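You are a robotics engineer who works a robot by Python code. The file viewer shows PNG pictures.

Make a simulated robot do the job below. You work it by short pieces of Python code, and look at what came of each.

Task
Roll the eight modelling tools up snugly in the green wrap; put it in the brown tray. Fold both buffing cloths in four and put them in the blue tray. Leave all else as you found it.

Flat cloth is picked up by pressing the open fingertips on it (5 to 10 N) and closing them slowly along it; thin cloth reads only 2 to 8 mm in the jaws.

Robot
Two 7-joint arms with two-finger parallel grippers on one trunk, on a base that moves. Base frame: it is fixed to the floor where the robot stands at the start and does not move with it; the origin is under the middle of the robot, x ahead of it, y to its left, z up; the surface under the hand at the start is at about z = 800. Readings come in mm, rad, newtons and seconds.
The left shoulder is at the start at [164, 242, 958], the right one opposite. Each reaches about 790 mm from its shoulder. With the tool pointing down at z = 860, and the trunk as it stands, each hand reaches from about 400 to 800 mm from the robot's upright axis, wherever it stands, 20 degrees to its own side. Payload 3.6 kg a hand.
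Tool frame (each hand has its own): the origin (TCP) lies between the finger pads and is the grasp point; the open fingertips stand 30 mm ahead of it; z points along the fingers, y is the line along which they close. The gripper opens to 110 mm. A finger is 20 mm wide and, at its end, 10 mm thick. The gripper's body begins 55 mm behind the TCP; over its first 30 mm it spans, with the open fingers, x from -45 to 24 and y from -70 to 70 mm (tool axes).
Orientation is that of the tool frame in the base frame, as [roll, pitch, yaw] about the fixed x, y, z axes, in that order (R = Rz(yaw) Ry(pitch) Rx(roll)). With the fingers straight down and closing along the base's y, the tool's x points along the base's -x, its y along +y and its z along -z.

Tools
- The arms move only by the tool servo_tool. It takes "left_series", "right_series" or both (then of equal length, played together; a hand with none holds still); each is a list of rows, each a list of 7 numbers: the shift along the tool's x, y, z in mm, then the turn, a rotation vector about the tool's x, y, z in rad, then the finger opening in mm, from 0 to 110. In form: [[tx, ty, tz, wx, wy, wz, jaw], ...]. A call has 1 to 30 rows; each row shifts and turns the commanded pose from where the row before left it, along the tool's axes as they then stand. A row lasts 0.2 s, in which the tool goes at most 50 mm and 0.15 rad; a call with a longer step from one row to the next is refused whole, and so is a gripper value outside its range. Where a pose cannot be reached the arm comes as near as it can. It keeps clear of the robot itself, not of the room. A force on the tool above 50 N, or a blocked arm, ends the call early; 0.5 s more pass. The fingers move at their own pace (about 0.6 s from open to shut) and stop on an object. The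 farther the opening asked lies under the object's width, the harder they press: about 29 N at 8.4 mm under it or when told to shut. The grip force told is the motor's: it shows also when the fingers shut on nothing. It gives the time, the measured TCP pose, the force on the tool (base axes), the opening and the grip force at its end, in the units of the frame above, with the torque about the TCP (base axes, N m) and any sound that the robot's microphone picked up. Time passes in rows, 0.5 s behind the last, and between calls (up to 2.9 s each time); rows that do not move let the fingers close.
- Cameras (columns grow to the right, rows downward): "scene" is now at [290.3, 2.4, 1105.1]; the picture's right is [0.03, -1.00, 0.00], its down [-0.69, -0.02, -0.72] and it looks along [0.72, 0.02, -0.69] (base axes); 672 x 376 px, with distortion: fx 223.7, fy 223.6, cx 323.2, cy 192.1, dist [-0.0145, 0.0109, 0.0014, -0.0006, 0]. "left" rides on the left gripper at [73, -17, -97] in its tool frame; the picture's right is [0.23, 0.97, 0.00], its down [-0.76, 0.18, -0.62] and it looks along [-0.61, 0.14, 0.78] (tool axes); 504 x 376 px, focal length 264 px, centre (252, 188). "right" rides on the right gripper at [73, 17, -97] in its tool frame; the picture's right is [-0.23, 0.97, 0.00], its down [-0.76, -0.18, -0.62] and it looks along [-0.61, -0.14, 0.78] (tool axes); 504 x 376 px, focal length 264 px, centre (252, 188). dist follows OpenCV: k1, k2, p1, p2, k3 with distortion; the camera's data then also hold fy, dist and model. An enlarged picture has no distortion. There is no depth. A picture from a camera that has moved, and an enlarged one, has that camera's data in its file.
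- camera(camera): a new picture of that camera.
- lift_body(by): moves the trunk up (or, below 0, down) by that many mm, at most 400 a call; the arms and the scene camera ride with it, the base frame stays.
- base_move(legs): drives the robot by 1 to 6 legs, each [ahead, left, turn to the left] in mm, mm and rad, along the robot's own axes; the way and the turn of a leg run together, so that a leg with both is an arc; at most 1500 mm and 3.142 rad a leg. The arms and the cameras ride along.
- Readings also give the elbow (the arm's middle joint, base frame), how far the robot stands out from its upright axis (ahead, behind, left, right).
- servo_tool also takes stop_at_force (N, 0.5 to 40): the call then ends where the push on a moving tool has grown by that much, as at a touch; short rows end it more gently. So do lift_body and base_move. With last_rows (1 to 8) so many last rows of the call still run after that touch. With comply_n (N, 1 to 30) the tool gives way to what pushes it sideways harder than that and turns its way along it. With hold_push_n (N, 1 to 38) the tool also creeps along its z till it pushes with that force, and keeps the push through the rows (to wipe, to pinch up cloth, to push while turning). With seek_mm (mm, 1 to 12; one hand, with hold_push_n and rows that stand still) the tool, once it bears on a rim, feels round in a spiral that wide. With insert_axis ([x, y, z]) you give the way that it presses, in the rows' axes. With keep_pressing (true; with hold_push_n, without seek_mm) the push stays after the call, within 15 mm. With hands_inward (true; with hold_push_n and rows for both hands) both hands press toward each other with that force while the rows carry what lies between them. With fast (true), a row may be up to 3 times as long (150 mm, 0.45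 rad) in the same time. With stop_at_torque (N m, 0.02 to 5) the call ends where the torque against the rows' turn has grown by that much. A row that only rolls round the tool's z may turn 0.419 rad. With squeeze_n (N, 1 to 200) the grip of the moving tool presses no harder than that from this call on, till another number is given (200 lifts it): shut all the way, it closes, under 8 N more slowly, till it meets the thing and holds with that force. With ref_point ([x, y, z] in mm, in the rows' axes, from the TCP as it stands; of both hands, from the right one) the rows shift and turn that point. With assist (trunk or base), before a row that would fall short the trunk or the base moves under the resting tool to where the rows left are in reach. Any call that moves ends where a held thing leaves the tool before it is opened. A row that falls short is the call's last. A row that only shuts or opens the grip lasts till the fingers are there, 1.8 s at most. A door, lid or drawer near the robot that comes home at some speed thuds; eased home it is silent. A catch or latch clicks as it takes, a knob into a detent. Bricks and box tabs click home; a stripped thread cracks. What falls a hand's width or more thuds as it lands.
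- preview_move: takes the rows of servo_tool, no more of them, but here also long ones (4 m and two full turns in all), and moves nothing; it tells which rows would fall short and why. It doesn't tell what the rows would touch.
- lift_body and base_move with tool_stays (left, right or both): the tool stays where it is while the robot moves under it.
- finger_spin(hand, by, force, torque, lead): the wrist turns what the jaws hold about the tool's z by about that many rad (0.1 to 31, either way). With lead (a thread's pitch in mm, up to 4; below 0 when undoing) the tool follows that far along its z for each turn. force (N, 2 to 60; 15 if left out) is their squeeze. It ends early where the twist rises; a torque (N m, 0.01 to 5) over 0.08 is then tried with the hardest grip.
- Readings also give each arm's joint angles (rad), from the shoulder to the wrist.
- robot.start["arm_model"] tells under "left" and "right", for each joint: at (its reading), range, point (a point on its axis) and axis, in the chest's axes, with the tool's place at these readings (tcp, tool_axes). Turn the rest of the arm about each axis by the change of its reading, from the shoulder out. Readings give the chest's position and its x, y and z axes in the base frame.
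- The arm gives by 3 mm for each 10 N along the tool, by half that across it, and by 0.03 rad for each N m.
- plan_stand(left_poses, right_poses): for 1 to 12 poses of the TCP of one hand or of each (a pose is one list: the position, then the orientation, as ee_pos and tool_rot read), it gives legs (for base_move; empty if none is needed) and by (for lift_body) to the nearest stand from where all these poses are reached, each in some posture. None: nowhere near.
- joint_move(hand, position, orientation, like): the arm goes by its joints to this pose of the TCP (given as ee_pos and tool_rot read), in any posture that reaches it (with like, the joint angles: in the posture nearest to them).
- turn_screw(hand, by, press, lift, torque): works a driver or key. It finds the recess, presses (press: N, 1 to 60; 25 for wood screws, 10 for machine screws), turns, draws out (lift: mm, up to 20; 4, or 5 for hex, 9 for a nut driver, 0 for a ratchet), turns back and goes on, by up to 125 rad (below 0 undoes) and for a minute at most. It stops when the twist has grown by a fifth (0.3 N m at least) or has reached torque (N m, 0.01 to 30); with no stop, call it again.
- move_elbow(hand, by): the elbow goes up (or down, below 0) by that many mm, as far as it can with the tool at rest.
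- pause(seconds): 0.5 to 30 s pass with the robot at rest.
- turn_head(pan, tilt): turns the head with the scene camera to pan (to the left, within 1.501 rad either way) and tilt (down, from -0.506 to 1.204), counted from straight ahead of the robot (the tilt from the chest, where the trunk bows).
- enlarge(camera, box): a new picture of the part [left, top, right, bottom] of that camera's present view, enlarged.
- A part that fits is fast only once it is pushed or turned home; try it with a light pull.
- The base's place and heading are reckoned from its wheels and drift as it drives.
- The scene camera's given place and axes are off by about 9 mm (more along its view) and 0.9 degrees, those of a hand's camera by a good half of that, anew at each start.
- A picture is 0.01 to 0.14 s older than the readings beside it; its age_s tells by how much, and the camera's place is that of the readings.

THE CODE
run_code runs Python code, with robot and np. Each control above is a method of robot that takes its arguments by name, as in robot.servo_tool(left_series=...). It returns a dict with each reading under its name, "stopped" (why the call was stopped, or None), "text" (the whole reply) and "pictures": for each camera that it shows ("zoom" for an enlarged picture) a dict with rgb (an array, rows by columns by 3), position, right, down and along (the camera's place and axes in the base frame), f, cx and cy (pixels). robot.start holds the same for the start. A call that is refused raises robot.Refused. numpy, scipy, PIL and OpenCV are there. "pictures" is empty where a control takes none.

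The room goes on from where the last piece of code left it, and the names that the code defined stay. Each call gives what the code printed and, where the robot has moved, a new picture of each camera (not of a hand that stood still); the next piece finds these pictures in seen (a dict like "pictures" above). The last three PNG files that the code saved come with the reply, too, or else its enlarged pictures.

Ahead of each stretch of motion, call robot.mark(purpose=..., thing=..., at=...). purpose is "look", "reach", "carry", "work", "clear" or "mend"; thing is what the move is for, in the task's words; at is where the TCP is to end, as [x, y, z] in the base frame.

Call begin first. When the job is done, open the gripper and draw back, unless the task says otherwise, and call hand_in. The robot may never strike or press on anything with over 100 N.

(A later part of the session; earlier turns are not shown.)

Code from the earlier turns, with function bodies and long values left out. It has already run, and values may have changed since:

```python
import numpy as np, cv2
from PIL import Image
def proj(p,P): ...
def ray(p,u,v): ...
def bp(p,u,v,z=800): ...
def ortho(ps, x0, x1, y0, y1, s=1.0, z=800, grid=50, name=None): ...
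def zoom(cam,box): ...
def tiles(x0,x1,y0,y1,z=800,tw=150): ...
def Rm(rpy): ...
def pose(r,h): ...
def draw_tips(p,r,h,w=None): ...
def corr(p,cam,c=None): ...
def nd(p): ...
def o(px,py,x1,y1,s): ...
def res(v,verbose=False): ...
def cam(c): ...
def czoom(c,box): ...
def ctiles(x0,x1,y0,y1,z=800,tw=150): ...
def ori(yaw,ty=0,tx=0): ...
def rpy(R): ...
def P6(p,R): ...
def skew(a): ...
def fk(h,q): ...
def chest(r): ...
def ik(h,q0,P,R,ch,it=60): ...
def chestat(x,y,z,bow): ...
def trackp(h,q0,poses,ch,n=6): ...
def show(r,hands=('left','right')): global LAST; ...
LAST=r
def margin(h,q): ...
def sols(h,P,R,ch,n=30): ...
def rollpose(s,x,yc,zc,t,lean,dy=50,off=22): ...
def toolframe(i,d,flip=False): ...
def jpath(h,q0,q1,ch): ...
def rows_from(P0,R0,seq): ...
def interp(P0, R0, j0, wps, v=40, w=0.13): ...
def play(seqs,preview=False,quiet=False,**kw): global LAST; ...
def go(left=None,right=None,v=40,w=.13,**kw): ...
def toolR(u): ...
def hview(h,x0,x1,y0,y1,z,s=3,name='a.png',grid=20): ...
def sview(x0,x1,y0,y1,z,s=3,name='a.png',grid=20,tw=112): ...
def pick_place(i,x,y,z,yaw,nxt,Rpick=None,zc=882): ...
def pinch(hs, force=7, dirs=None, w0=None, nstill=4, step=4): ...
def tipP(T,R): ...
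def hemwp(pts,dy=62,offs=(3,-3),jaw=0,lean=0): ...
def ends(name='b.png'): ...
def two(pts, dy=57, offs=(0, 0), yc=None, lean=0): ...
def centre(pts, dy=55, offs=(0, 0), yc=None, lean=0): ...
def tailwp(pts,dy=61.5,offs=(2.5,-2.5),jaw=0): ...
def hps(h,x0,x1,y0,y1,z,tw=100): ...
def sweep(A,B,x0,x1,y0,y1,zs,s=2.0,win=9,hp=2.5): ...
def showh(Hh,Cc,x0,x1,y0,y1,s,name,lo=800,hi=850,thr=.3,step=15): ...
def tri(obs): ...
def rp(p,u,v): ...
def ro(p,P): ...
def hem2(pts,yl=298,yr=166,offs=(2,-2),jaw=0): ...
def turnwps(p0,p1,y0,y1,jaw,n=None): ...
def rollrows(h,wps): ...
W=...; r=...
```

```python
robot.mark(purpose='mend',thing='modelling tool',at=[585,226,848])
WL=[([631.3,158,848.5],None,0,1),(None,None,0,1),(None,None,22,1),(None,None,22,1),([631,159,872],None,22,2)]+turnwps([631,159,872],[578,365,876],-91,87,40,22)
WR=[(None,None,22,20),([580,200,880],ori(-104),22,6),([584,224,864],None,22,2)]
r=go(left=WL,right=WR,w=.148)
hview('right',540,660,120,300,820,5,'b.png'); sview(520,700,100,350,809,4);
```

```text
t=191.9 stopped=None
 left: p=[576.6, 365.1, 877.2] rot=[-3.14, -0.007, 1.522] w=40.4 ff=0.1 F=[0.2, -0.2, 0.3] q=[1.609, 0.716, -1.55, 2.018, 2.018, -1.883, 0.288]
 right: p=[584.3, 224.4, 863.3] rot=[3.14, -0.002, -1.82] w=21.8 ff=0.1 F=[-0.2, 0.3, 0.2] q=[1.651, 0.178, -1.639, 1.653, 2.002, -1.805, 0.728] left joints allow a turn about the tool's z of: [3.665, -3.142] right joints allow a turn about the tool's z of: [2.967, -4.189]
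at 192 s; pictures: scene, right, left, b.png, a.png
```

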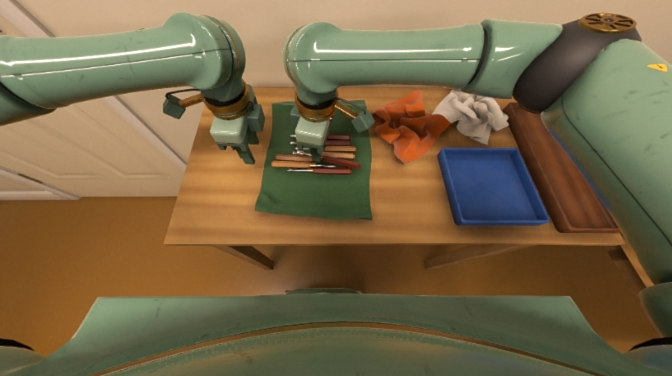

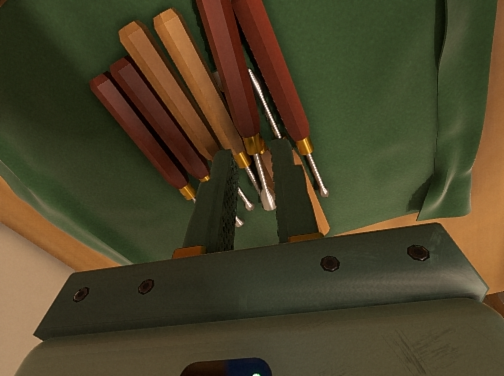

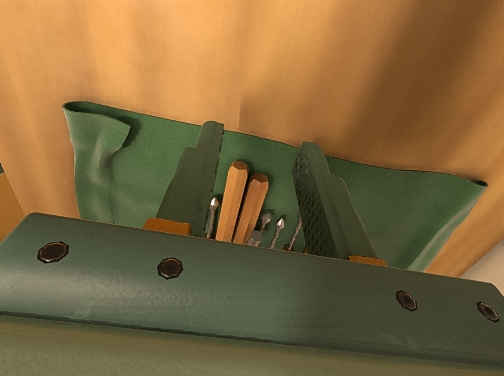

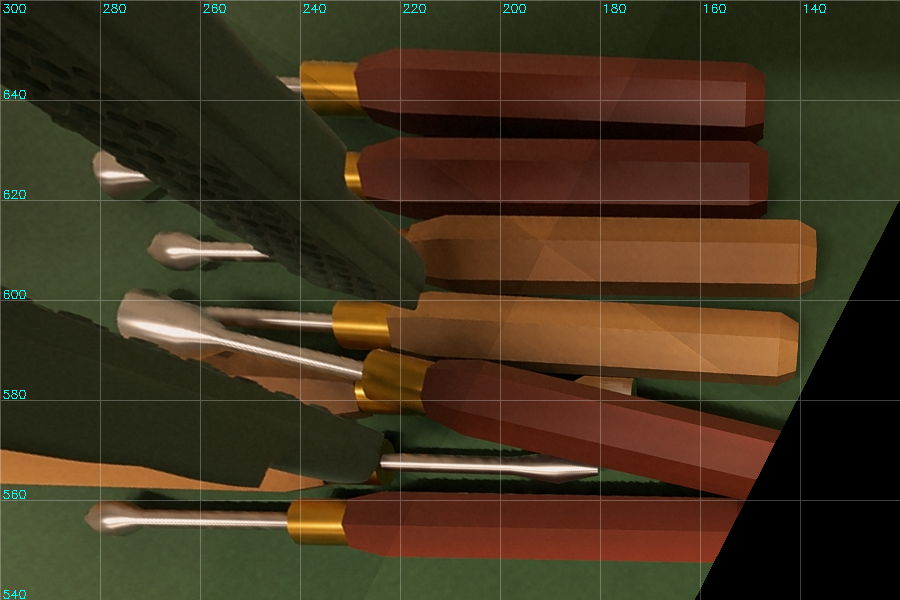

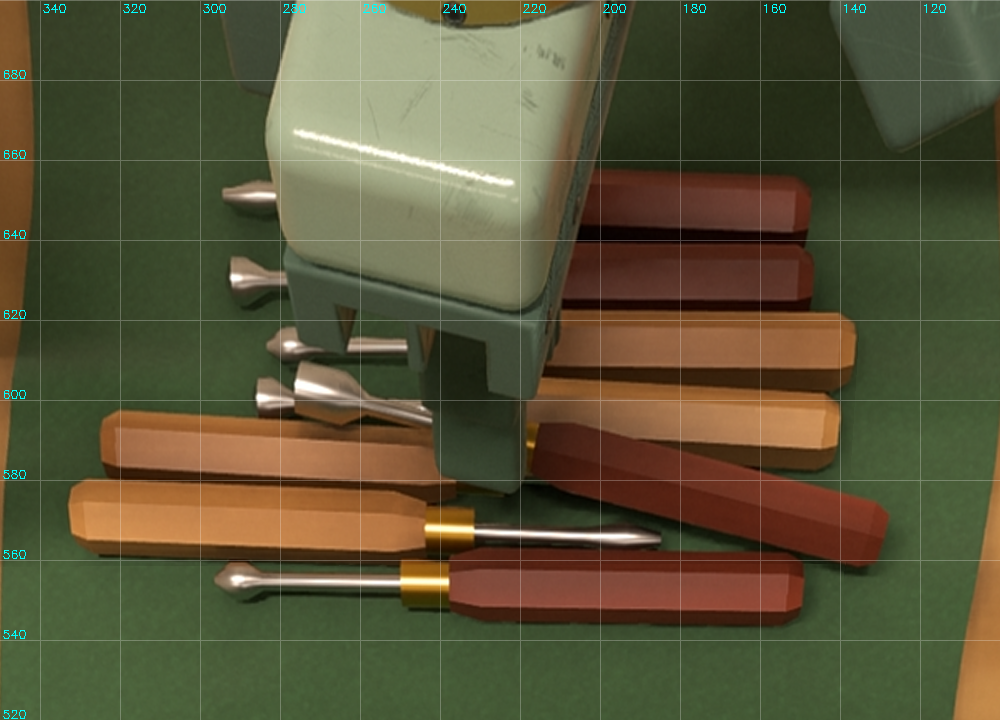

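```python
r=go(right=[([585.3,226,852],ori(-104),18,1),([585.3,226,846],None,18,2)],stop_at_force=2.5)
P,R=pose(LAST,'right')
r=go(right=[(P+[0,0,.5 if r['stopped'] else 0],R,0,1),(None,None,0,2)],squeeze_n=200)
z=czoom('right',[180,70,340,190]); Image.fromarray(z['rgb']).save('b.png')
```

```text
t=193.1 stopped=None
 right: p=[585.4, 225.8, 846.6] rot=[3.14, -0.002, -1.812] w=17.8 ff=0.0 F=[-0.6, 0.2, 0.6] q=[1.614, 0.169, -1.648, 1.628, 1.958, -1.784, 0.698] right joints allow a turn about the tool's z of: [2.967, -4.014]
t=194.0 stopped=None
 right: p=[585.3, 226.0, 846.8] rot=[3.138, -0.002, -1.812] w=11.6 ff=29.1 F=[-0.2, 0.4, 0.5] q=[1.614, 0.169, -1.646, 1.628, 1.96, -1.785, 0.698] right joints allow a turn about the tool's z of: [2.967, -4.014]
at 194 s; pictures: scene, right, b.png
```

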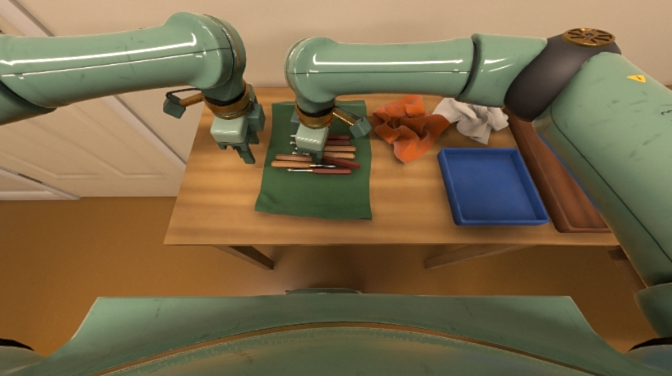

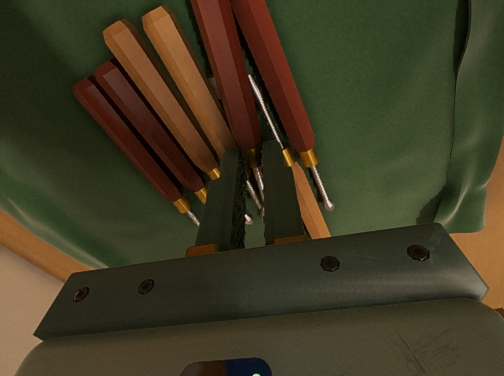

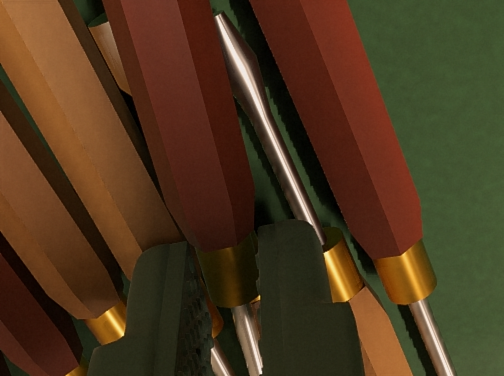

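```python
robot.mark(purpose='mend',thing='modelling tools',at=[579,311,836])
r=go(right=[([585,226,878],None,0,3),([530,10,905],ori(-90),0,7)],left=[(None,None,40,6),([579,311,866],ori(87.2),40,3),([579,311,852],None,40,1)])
hview('left',530,650,220,350,809,6,'b.png'); sview(520,700,100,350,809,4);
```

```text
t=196.6 stopped=None
 left: p=[579.2, 311.4, 851.3] rot=[3.138, 0.002, 1.52] w=40.4 ff=0.0 F=[0.1, 0.1, 0.0] q=[1.566, 0.548, -1.578, 1.927, 1.936, -1.841, 0.347]
 right: p=[529.4, 10.6, 904.2] rot=[-3.136, 0.002, -1.571] w=11.6 ff=29.6 F=[-0.1, 0.6, 0.3] q=[1.691, 0.923, -1.567, 2.255, 2.08, -1.88, 0.361] left joints allow a turn about the tool's z of: [3.665, -2.793] right joints allow a turn about the tool's z of: [2.793, -3.84]
at 197 s; pictures: scene, right, left, b.png, a.png
```

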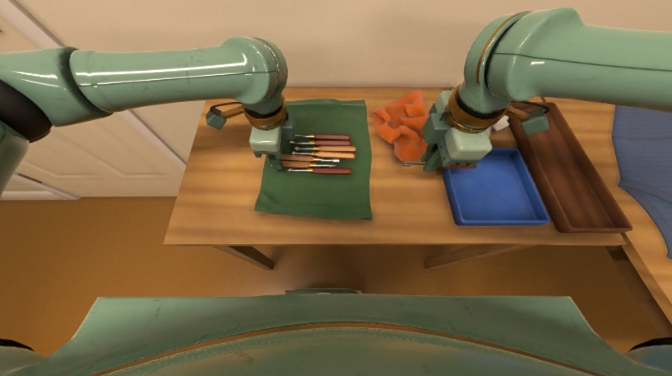

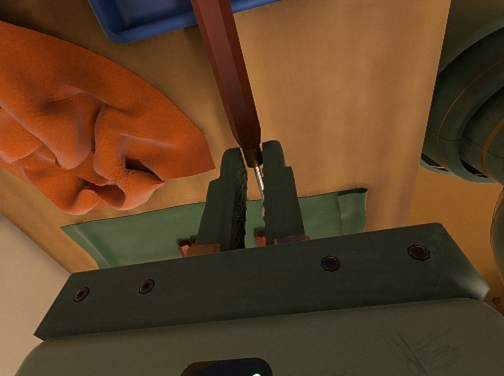

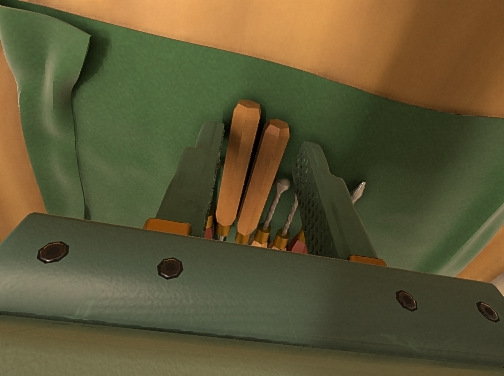

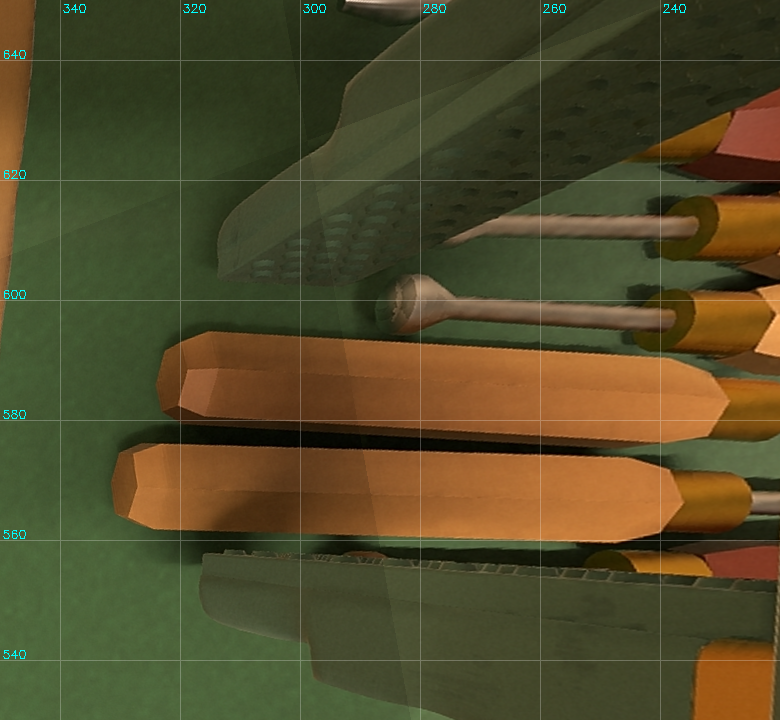

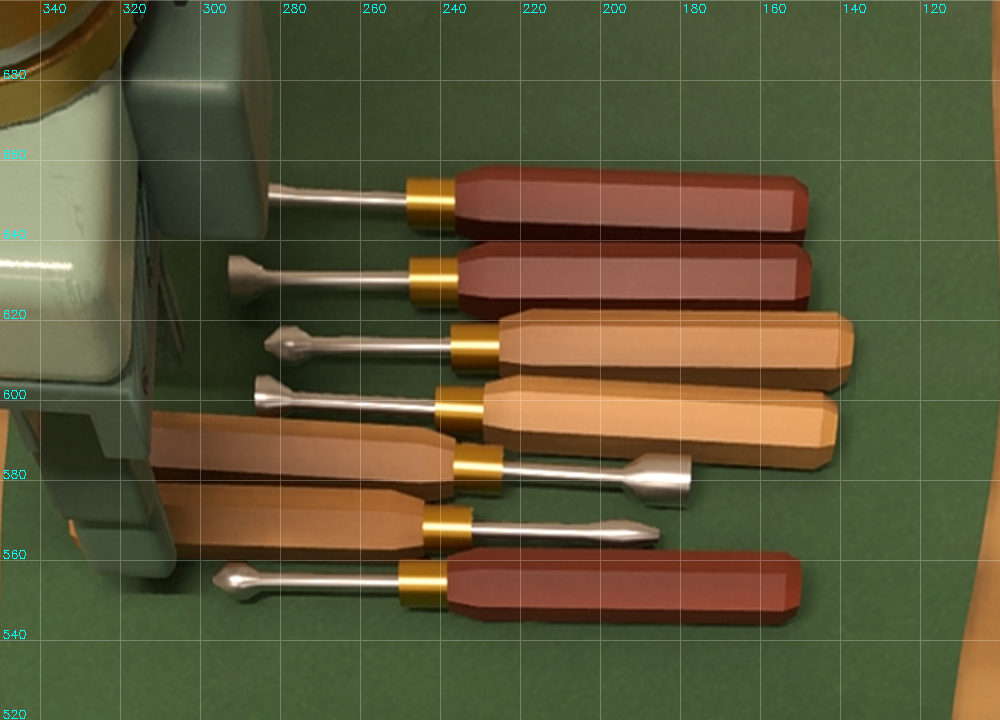

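```python
r=go(left=[([577.7,309,836],ori(87.5),40,3),(None,None,0,1),(None,None,0,3)],squeeze_n=18)
if 29<r['left_width']<34:
    robot.mark(purpose='mend',thing='modelling tools',at=[613,164,851])
    r=go(left=[([577.7,309,868],None,0,3)],quiet=True); print(r['left_width'])
    if 29<r['left_width']<34:
        W=turnwps([577.7,309,868],[613,166,872],87.5,-92,0,22)+[([613,164,858],None,0,1),([613,164,853],None,0,1)]
        r=go(left=W,w=.148)
        hview('left',570,700,110,260,809,5,'b.png'); sview(520,700,100,350,809,4);
```

```text
t=203.3 stopped=None
 left: p=[577.3, 308.2, 838.5] rot=[3.14, 0.002, 1.531] w=29.2 ff=15.3 F=[0.5, 0.1, 5.2] q=[1.539, 0.536, -1.588, 1.913, 1.901, -1.824, 0.351] left joints allow a turn about the tool's z of: [3.491, -2.793]
29.0
at 205 s; pictures: scene, left
```

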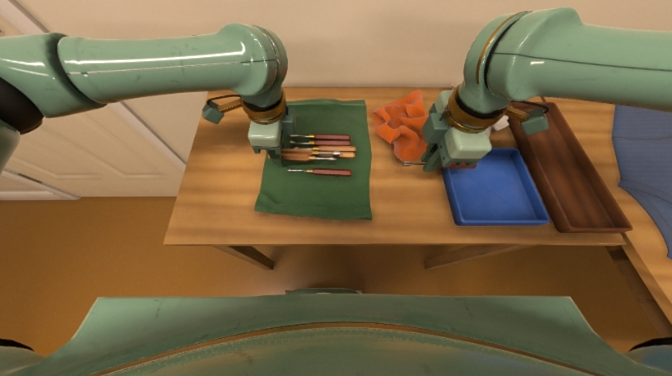

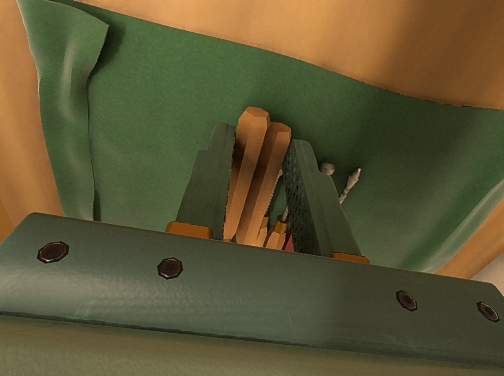

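```python
W=turnwps([577.7,309,868],[613,166,874],87.5,-92,0,22)+[([613,164,862],None,0,2)]
r=go(left=W,w=.148)
hview('left',570,700,110,260,809,5,'b.png'); sview(520,700,100,350,809,4);
```

```text
t=212.0 stopped=None
 left: p=[613.8, 164.3, 862.8] rot=[3.14, -0.002, -1.602] w=28.4 ff=16.6 F=[0.2, -0.2, -0.6] q=[1.272, -0.012, -1.136, 1.435, 1.892, -2.402, -2.592] left joints allow a turn about the tool's z of: [0.524, -6.283]
at 214 s; pictures: scene, left, b.png, a.png
```

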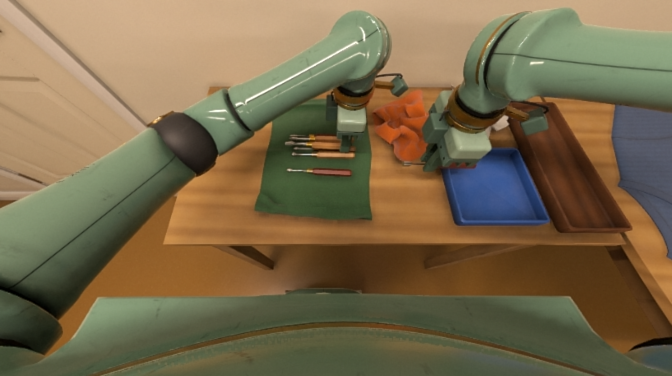

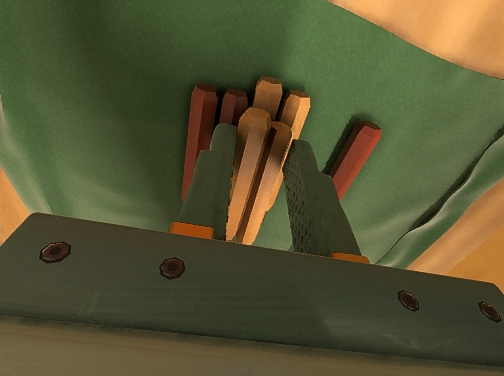

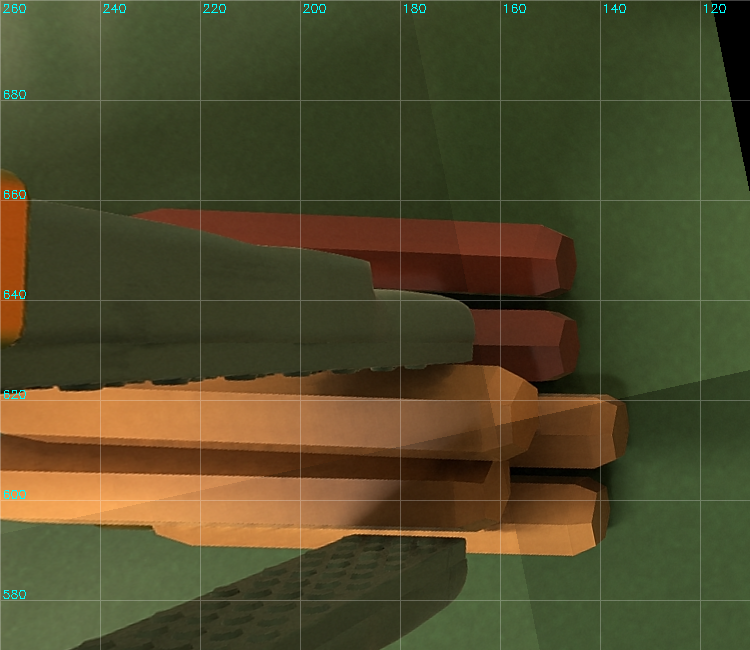

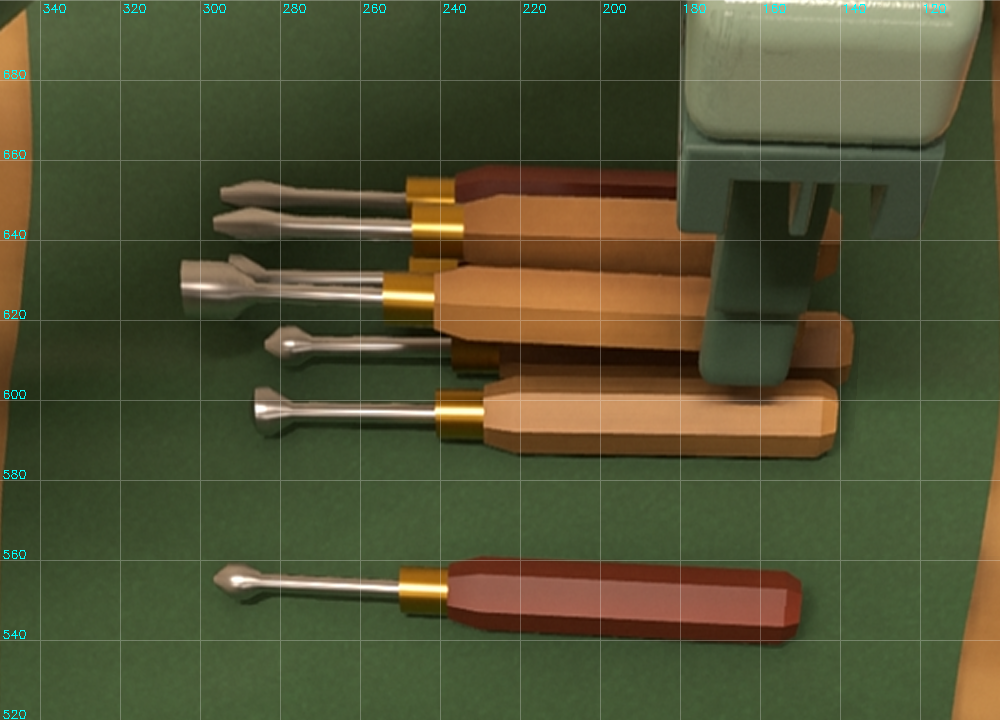

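```python
r=go(left=[([613.5,163,850],ori(-91),0,3)],stop_at_force=2)
P,R=pose(LAST,'left')
r=go(left=[(P+[0,0,.5],R,38,2),(None,None,38,1),(P+[0,0,28],None,38,2)],quiet=True)
robot.mark(purpose='mend',thing='modelling tool',at=[639,240,856])
WL=turnwps(P+[0,0,28],[690,370,890],-91,90,30,22)
RH=ori(-91.5,0,0)
WR=[(None,None,0,14),([636,232,885],RH,0,7),([638,239,866],None,0,2)]
r=go(left=WL,right=WR,w=.148)
hview('right',560,700,110,300,822,5,'b.png'); sview(520,700,100,350,822,4);
```

```text
t=217.3 stopped=stopped in row 3 (left hand): the force on the tool changed by as much as was asked; the commanded pose now lies on the row's line, as far along as the tool got
 left: p=[613.2, 162.8, 853.5] rot=[3.138, -0.002, -1.594] w=28.0 ff=16.4 F=[0.2, -0.1, -0.5] q=[1.25, -0.019, -1.134, 1.424, 1.854, -2.384, -2.608] left joints allow a turn about the tool's z of: [0.524, -6.283] stopped in row 3 (left hand): the force on the tool changed by as much as was asked; the commanded pose now lies on the row's line, as far along as the tool got
t=228.9 stopped=None
 left: p=[689.7, 370.8, 889.7] rot=[-3.133, 0.0, 1.576] w=29.8 ff=0.1 F=[0.1, -0.4, 0.1] q=[1.635, 0.548, -1.489, 1.508, 2.073, -1.916, 0.009]
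 right: p=[637.8, 239.2, 866.1] rot=[3.138, -0.002, -1.597] w=11.6 ff=29.0 F=[-0.5, 0.3, 0.4] q=[1.637, 0.082, -1.59, 1.37, 2.018, -1.831, 0.325] left joints allow a turn about the tool's z of: [3.316, -3.491] right joints allow a turn about the tool's z of: [3.316, -3.491]
at 229 s; pictures: scene, right, left, b.png, a.png
```

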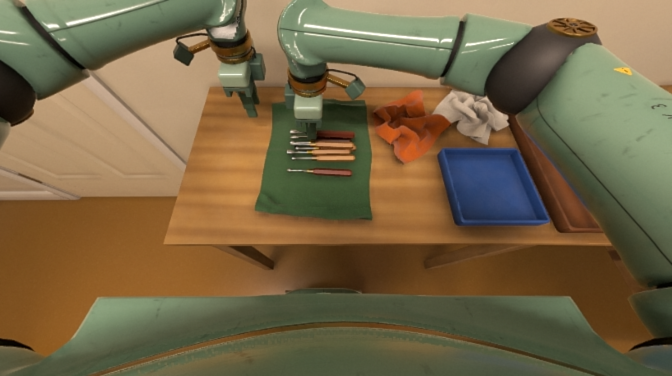

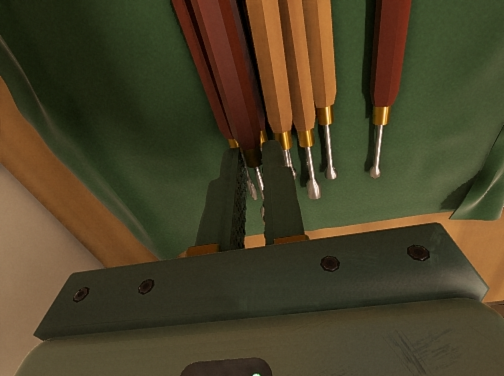

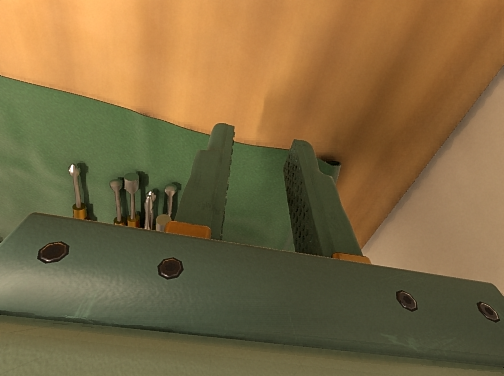

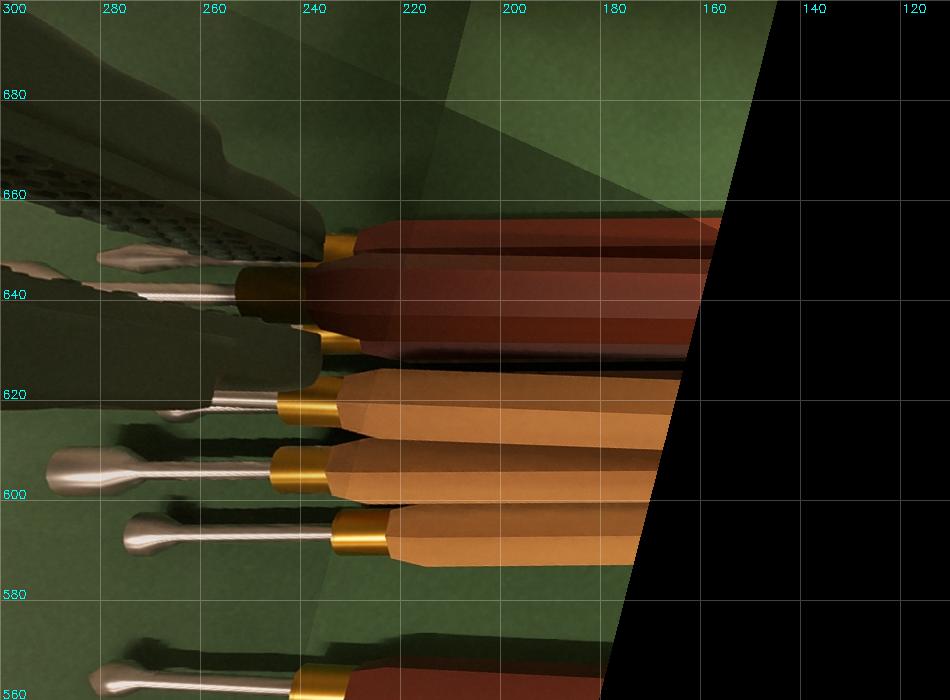

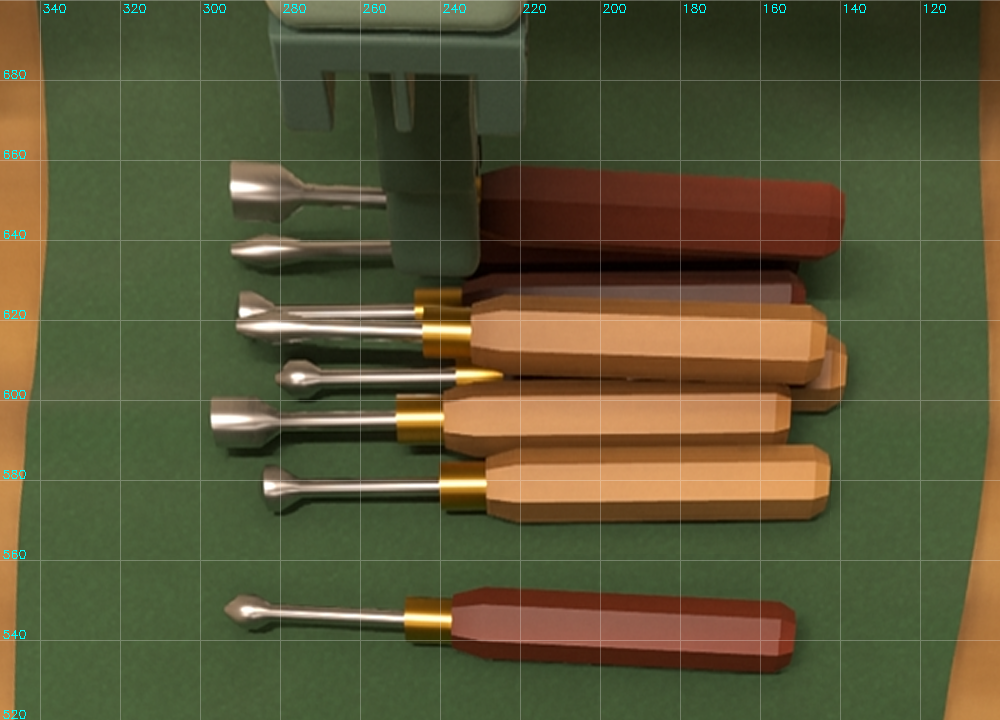

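```python
zl=czoom('left',[55,150,195,255]); zr=czoom('right',[210,90,400,232]); zs_=czoom('scene',[275,120,375,176])
Image.fromarray(np.hstack([zl['rgb'],zr['rgb']])).resize((1512,564),Image.BICUBIC).save('c.png')
Image.fromarray(zs_['rgb']).resize((1344,756),Image.BICUBIC).save('a.png')
SC=cam('scene'); LC=cam('left'); RC=cam('right')
for n,s_,r_ in(('D',(578.5,234),(593,228)),('C',(595,245),(606,240)),('B',(617,238.5),(620,239)),('A',(545,243),(562,236)),('Gtip',(638,292),(648.5,280.5)),('Dtip',(578,284),(593,275))):
    print(n,tri([ro(SC,(*s_,822)),ro(RC,(*r_,822))]))
```

```text
D (array([589.8, 235.3, 805.5]), [0.7, 0.7])
C (array([604.5, 246.5, 809.2]), [0.8, 0.8])
B (array([619.5, 239.4, 819.7]), [1.0, 1.0])
A (array([555.2, 244.6, 804.9]), [0.6, 0.6])
Gtip (array([652. , 295.1, 804.5]), [0.1, 0.1])
Dtip (array([589.6, 287.3, 805.4]), [0.9, 0.9])
at 229 s; pictures: c.png, a.png
```

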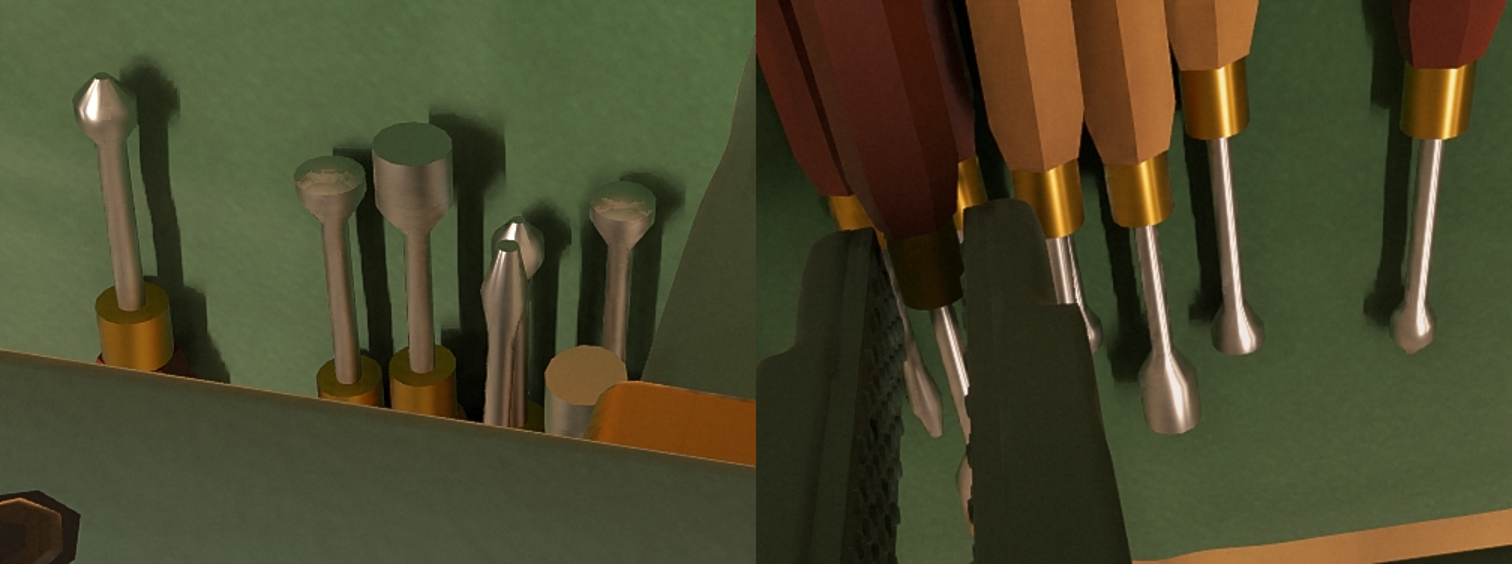

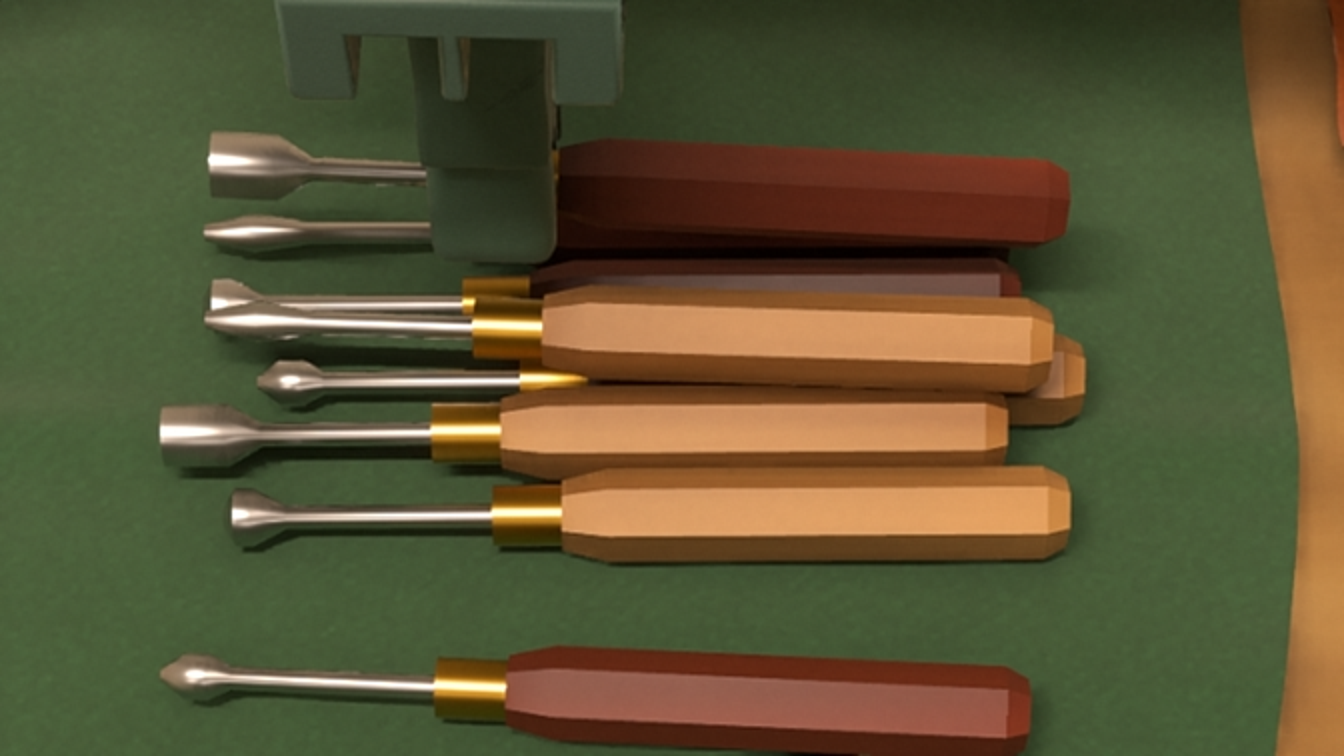

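```python
robot.mark(purpose='mend',thing='modelling tool',at=[603,243,859])
r=go(right=[([603,243,869],ori(-90),0,3),([603,243,859.5],None,0,2),(None,None,0,1),(None,None,18,1),(None,None,18,1),([603,243,878],None,18,2)],quiet=True)
robot.mark(purpose='mend',thing='modelling tool',at=[651,264,836])
r=go(right=[([548,110,880],ori(-91.5),28,6)],left=[(None,None,9,3),([651,268,876],ori(88.5),9,4),([651,264,858],None,9,2)])
hview('left',570,690,200,320,809,6,'b.png'); sview(520,700,100,350,809,4);
```

```text
t=233.5 stopped=None
 left: p=[651.3, 263.5, 857.9] rot=[3.14, -0.002, 1.548] w=9.2 ff=0.1 F=[0.1, 0.0, 0.0] q=[1.581, 0.319, -1.532, 1.527, 1.974, -1.868, 0.208]
 right: p=[547.5, 109.6, 880.7] rot=[3.141, 0.007, -1.595] w=27.6 ff=0.0 F=[0.1, 0.2, 0.4] q=[1.677, 0.571, -1.63, 2.066, 2.011, -1.819, 0.525] left joints allow a turn about the tool's z of: [3.491, -3.316] right joints allow a turn about the tool's z of: [2.618, -4.014]
at 233 s; pictures: scene, right, left, b.png, a.png
```

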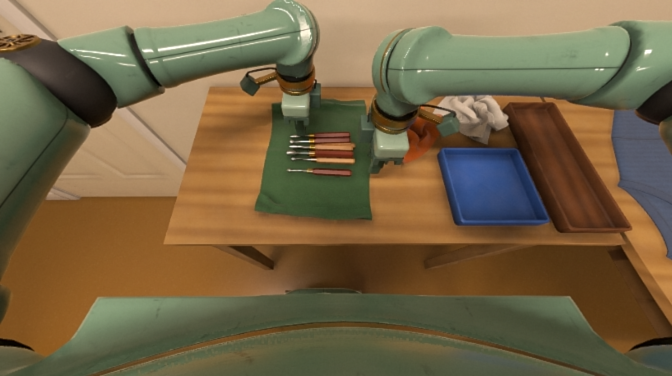

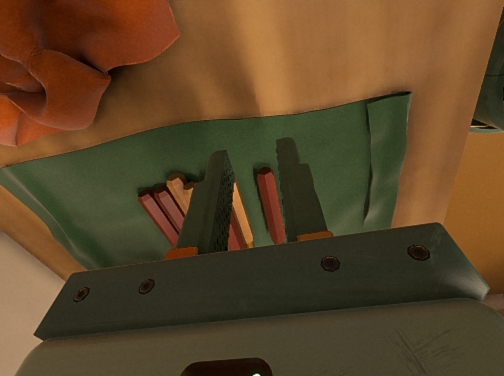

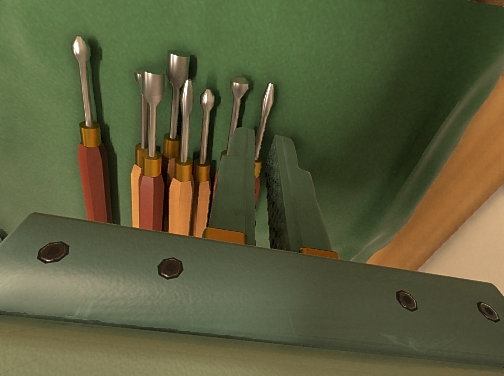

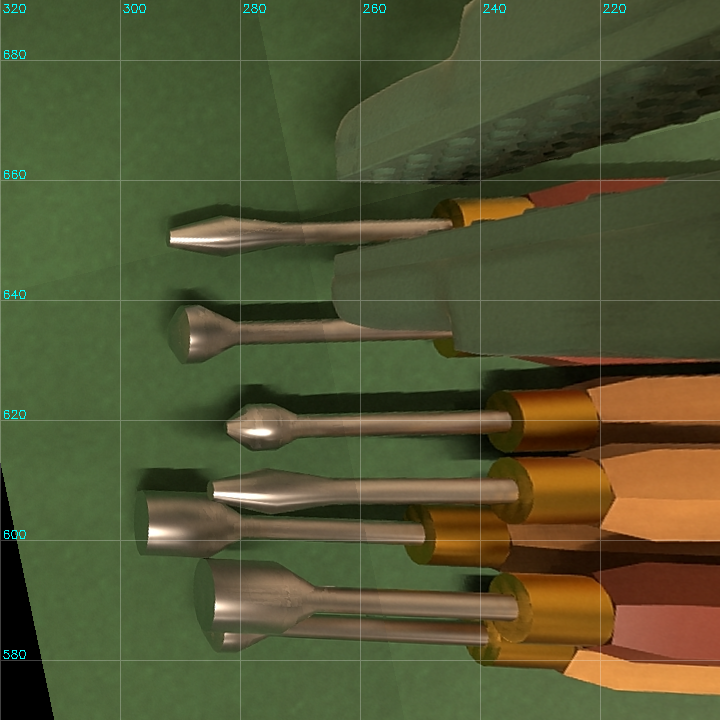

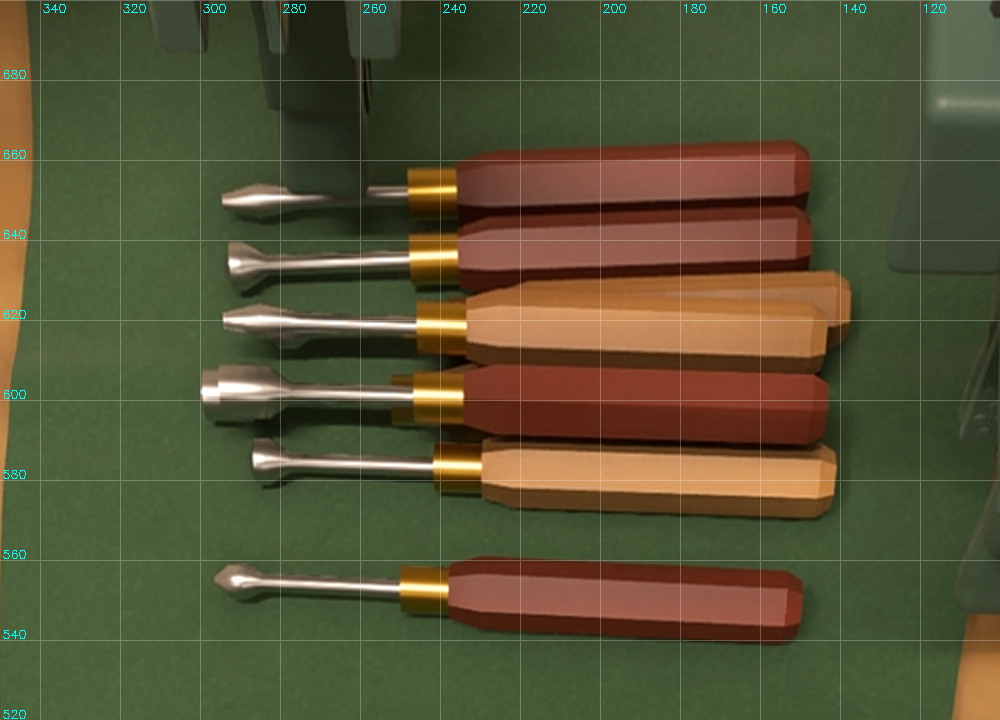

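```python
r=go(left=[([653.2,262,846],ori(92),9,1),([653.2,262,835.5],None,9,2)],stop_at_force=3)
r=go(left=[(None,None,0,1),(None,None,0,2)],squeeze_n=200)
z=czoom('left',[190,70,340,182]); Image.fromarray(z['rgb']).save('b.png')
```

```text
t=235.1 stopped=stopped in row 3 (left hand): the force on the tool changed by as much as was asked; the commanded pose now lies on the row's line, as far along as the tool got
 left: p=[652.9, 261.6, 841.7] rot=[-3.141, -0.001, 1.599] w=9.2 ff=0.1 F=[0.1, 0.0, 1.3] q=[1.552, 0.307, -1.541, 1.496, 1.936, -1.836, 0.23] left joints allow a turn about the tool's z of: [3.316, -3.316] stopped in row 3 (left hand): the force on the tool changed by as much as was asked; the commanded pose now lies on the row's line, as far along as the tool got
t=236.0 stopped=None
 left: p=[653.7, 261.6, 841.5] rot=[-3.141, -0.001, 1.599] w=0.0 ff=21.3 F=[0.1, 0.1, 1.7] q=[1.552, 0.305, -1.541, 1.494, 1.936, -1.836, 0.229] left joints allow a turn about the tool's z of: [3.316, -3.316]
at 236 s; pictures: scene, left, b.png
```

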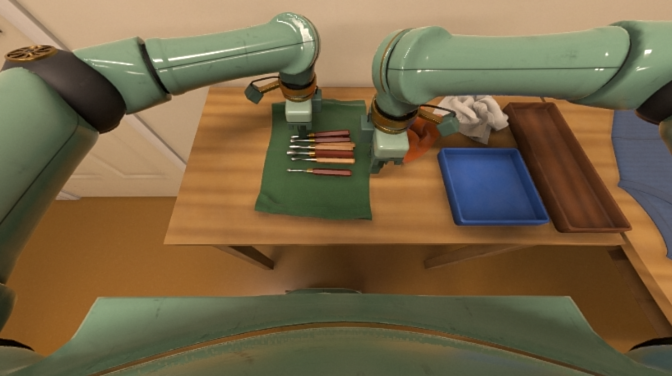

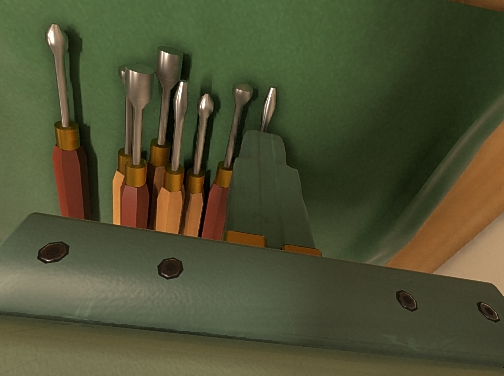

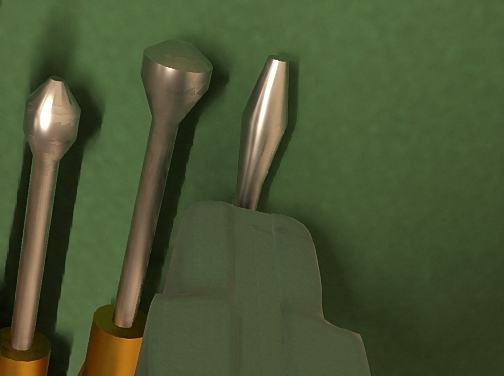

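```python
P,R=pose(LAST,'left')
r=go(left=[(P+[0,0,-1],R,0,1),(P+[13,0,-1],None,0,3),(P+[13,0,8],None,0,1),(P+[13,0,9],None,16,2)])
hview('left',600,700,200,320,809,6,'b.png'); sview(520,700,100,350,809,4);
```

```text
t=238.0 stopped=None
 left: p=[665.6, 261.8, 850.4] rot=[3.136, -0.003, 1.599] w=16.0 ff=0.1 F=[0.1, 0.1, 0.0] q=[1.569, 0.291, -1.529, 1.447, 1.951, -1.85, 0.202] left joints allow a turn about the tool's z of: [3.316, -3.316]
at 238 s; pictures: scene, left, b.png, a.png
```

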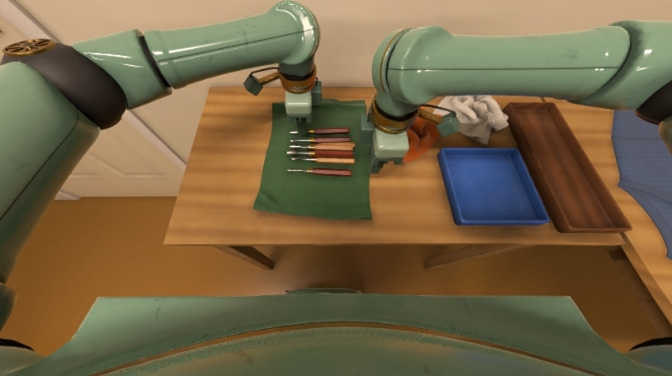

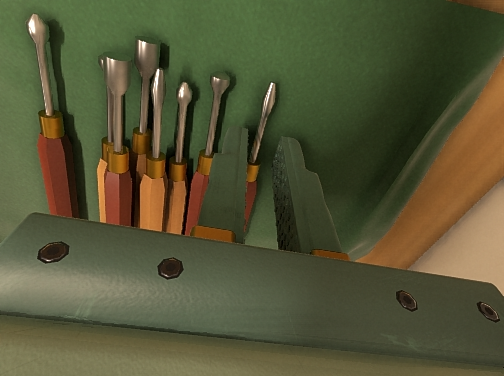

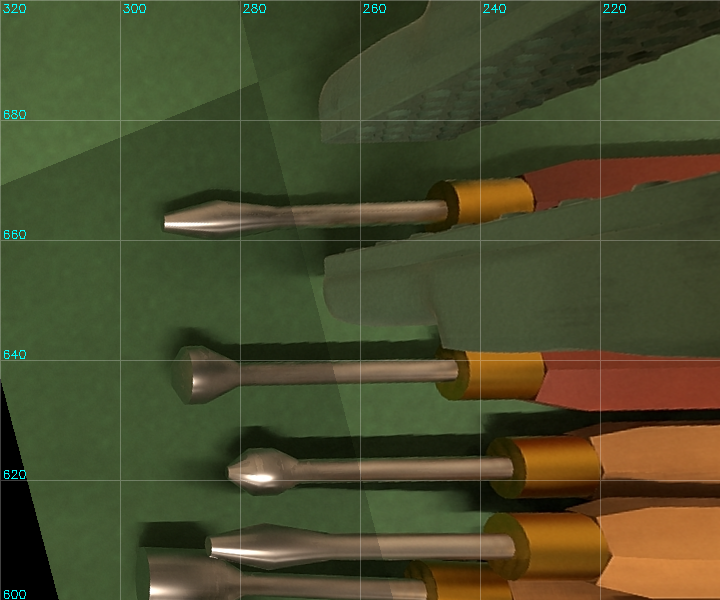

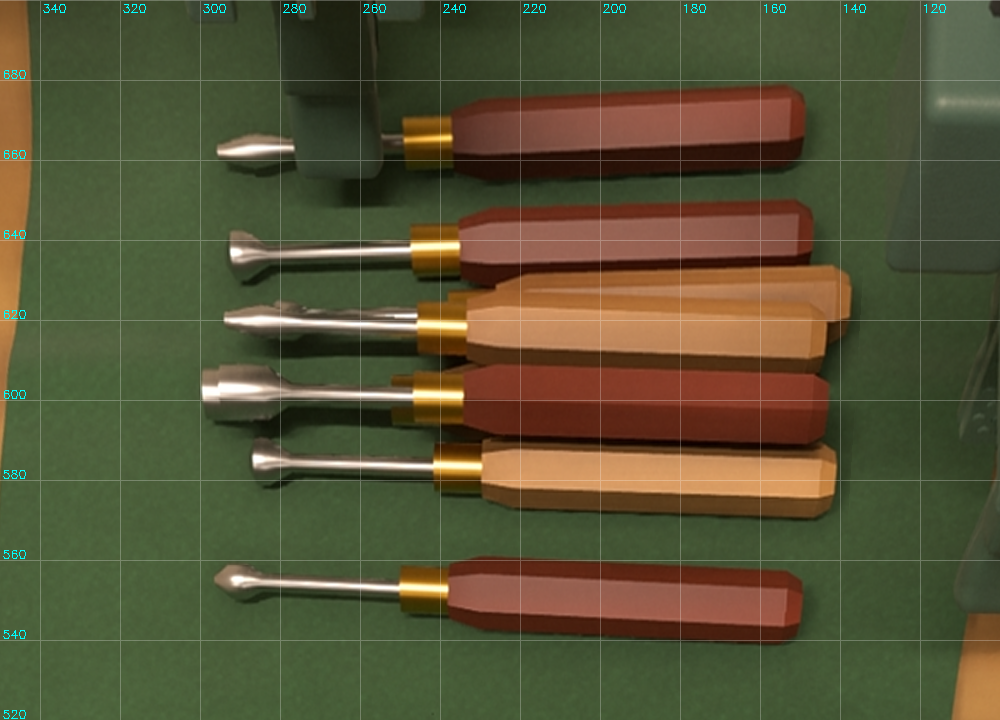

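```python
r=go(left=[([664.5,262,835.5],ori(92.5),16,3),(None,None,0,1),(None,None,0,1)],squeeze_n=200)
if 2<r['left_width']<13:
    robot.mark(purpose='mend',thing='modelling tool',at=[630,260,850])
    r=go(left=[([664.5,262,862],None,0,3),([629.5,260,863],ori(91),0,3),([629.5,260,852],None,0,2)])
    hview('left',570,690,200,320,820,6,'b.png'); sview(520,700,100,350,820,4);
```

```text
t=239.7 stopped=None
 left: p=[664.5, 262.0, 835.4] rot=[-3.14, 0.005, 1.618] w=9.0 ff=28.3 F=[0.3, 0.3, 1.0] q=[1.538, 0.291, -1.531, 1.435, 1.92, -1.82, 0.195] left joints allow a turn about the tool's z of: [3.316, -3.316]
t=241.6 stopped=None
 left: p=[629.7, 260.5, 852.2] rot=[-3.14, -0.005, 1.59] w=9.0 ff=29.1 F=[0.3, 0.0, 0.2] q=[1.58, 0.337, -1.562, 1.613, 1.965, -1.85, 0.318] left joints allow a turn about the tool's z of: [3.491, -3.316]
at 242 s; pictures: scene, left, b.png, a.png
```

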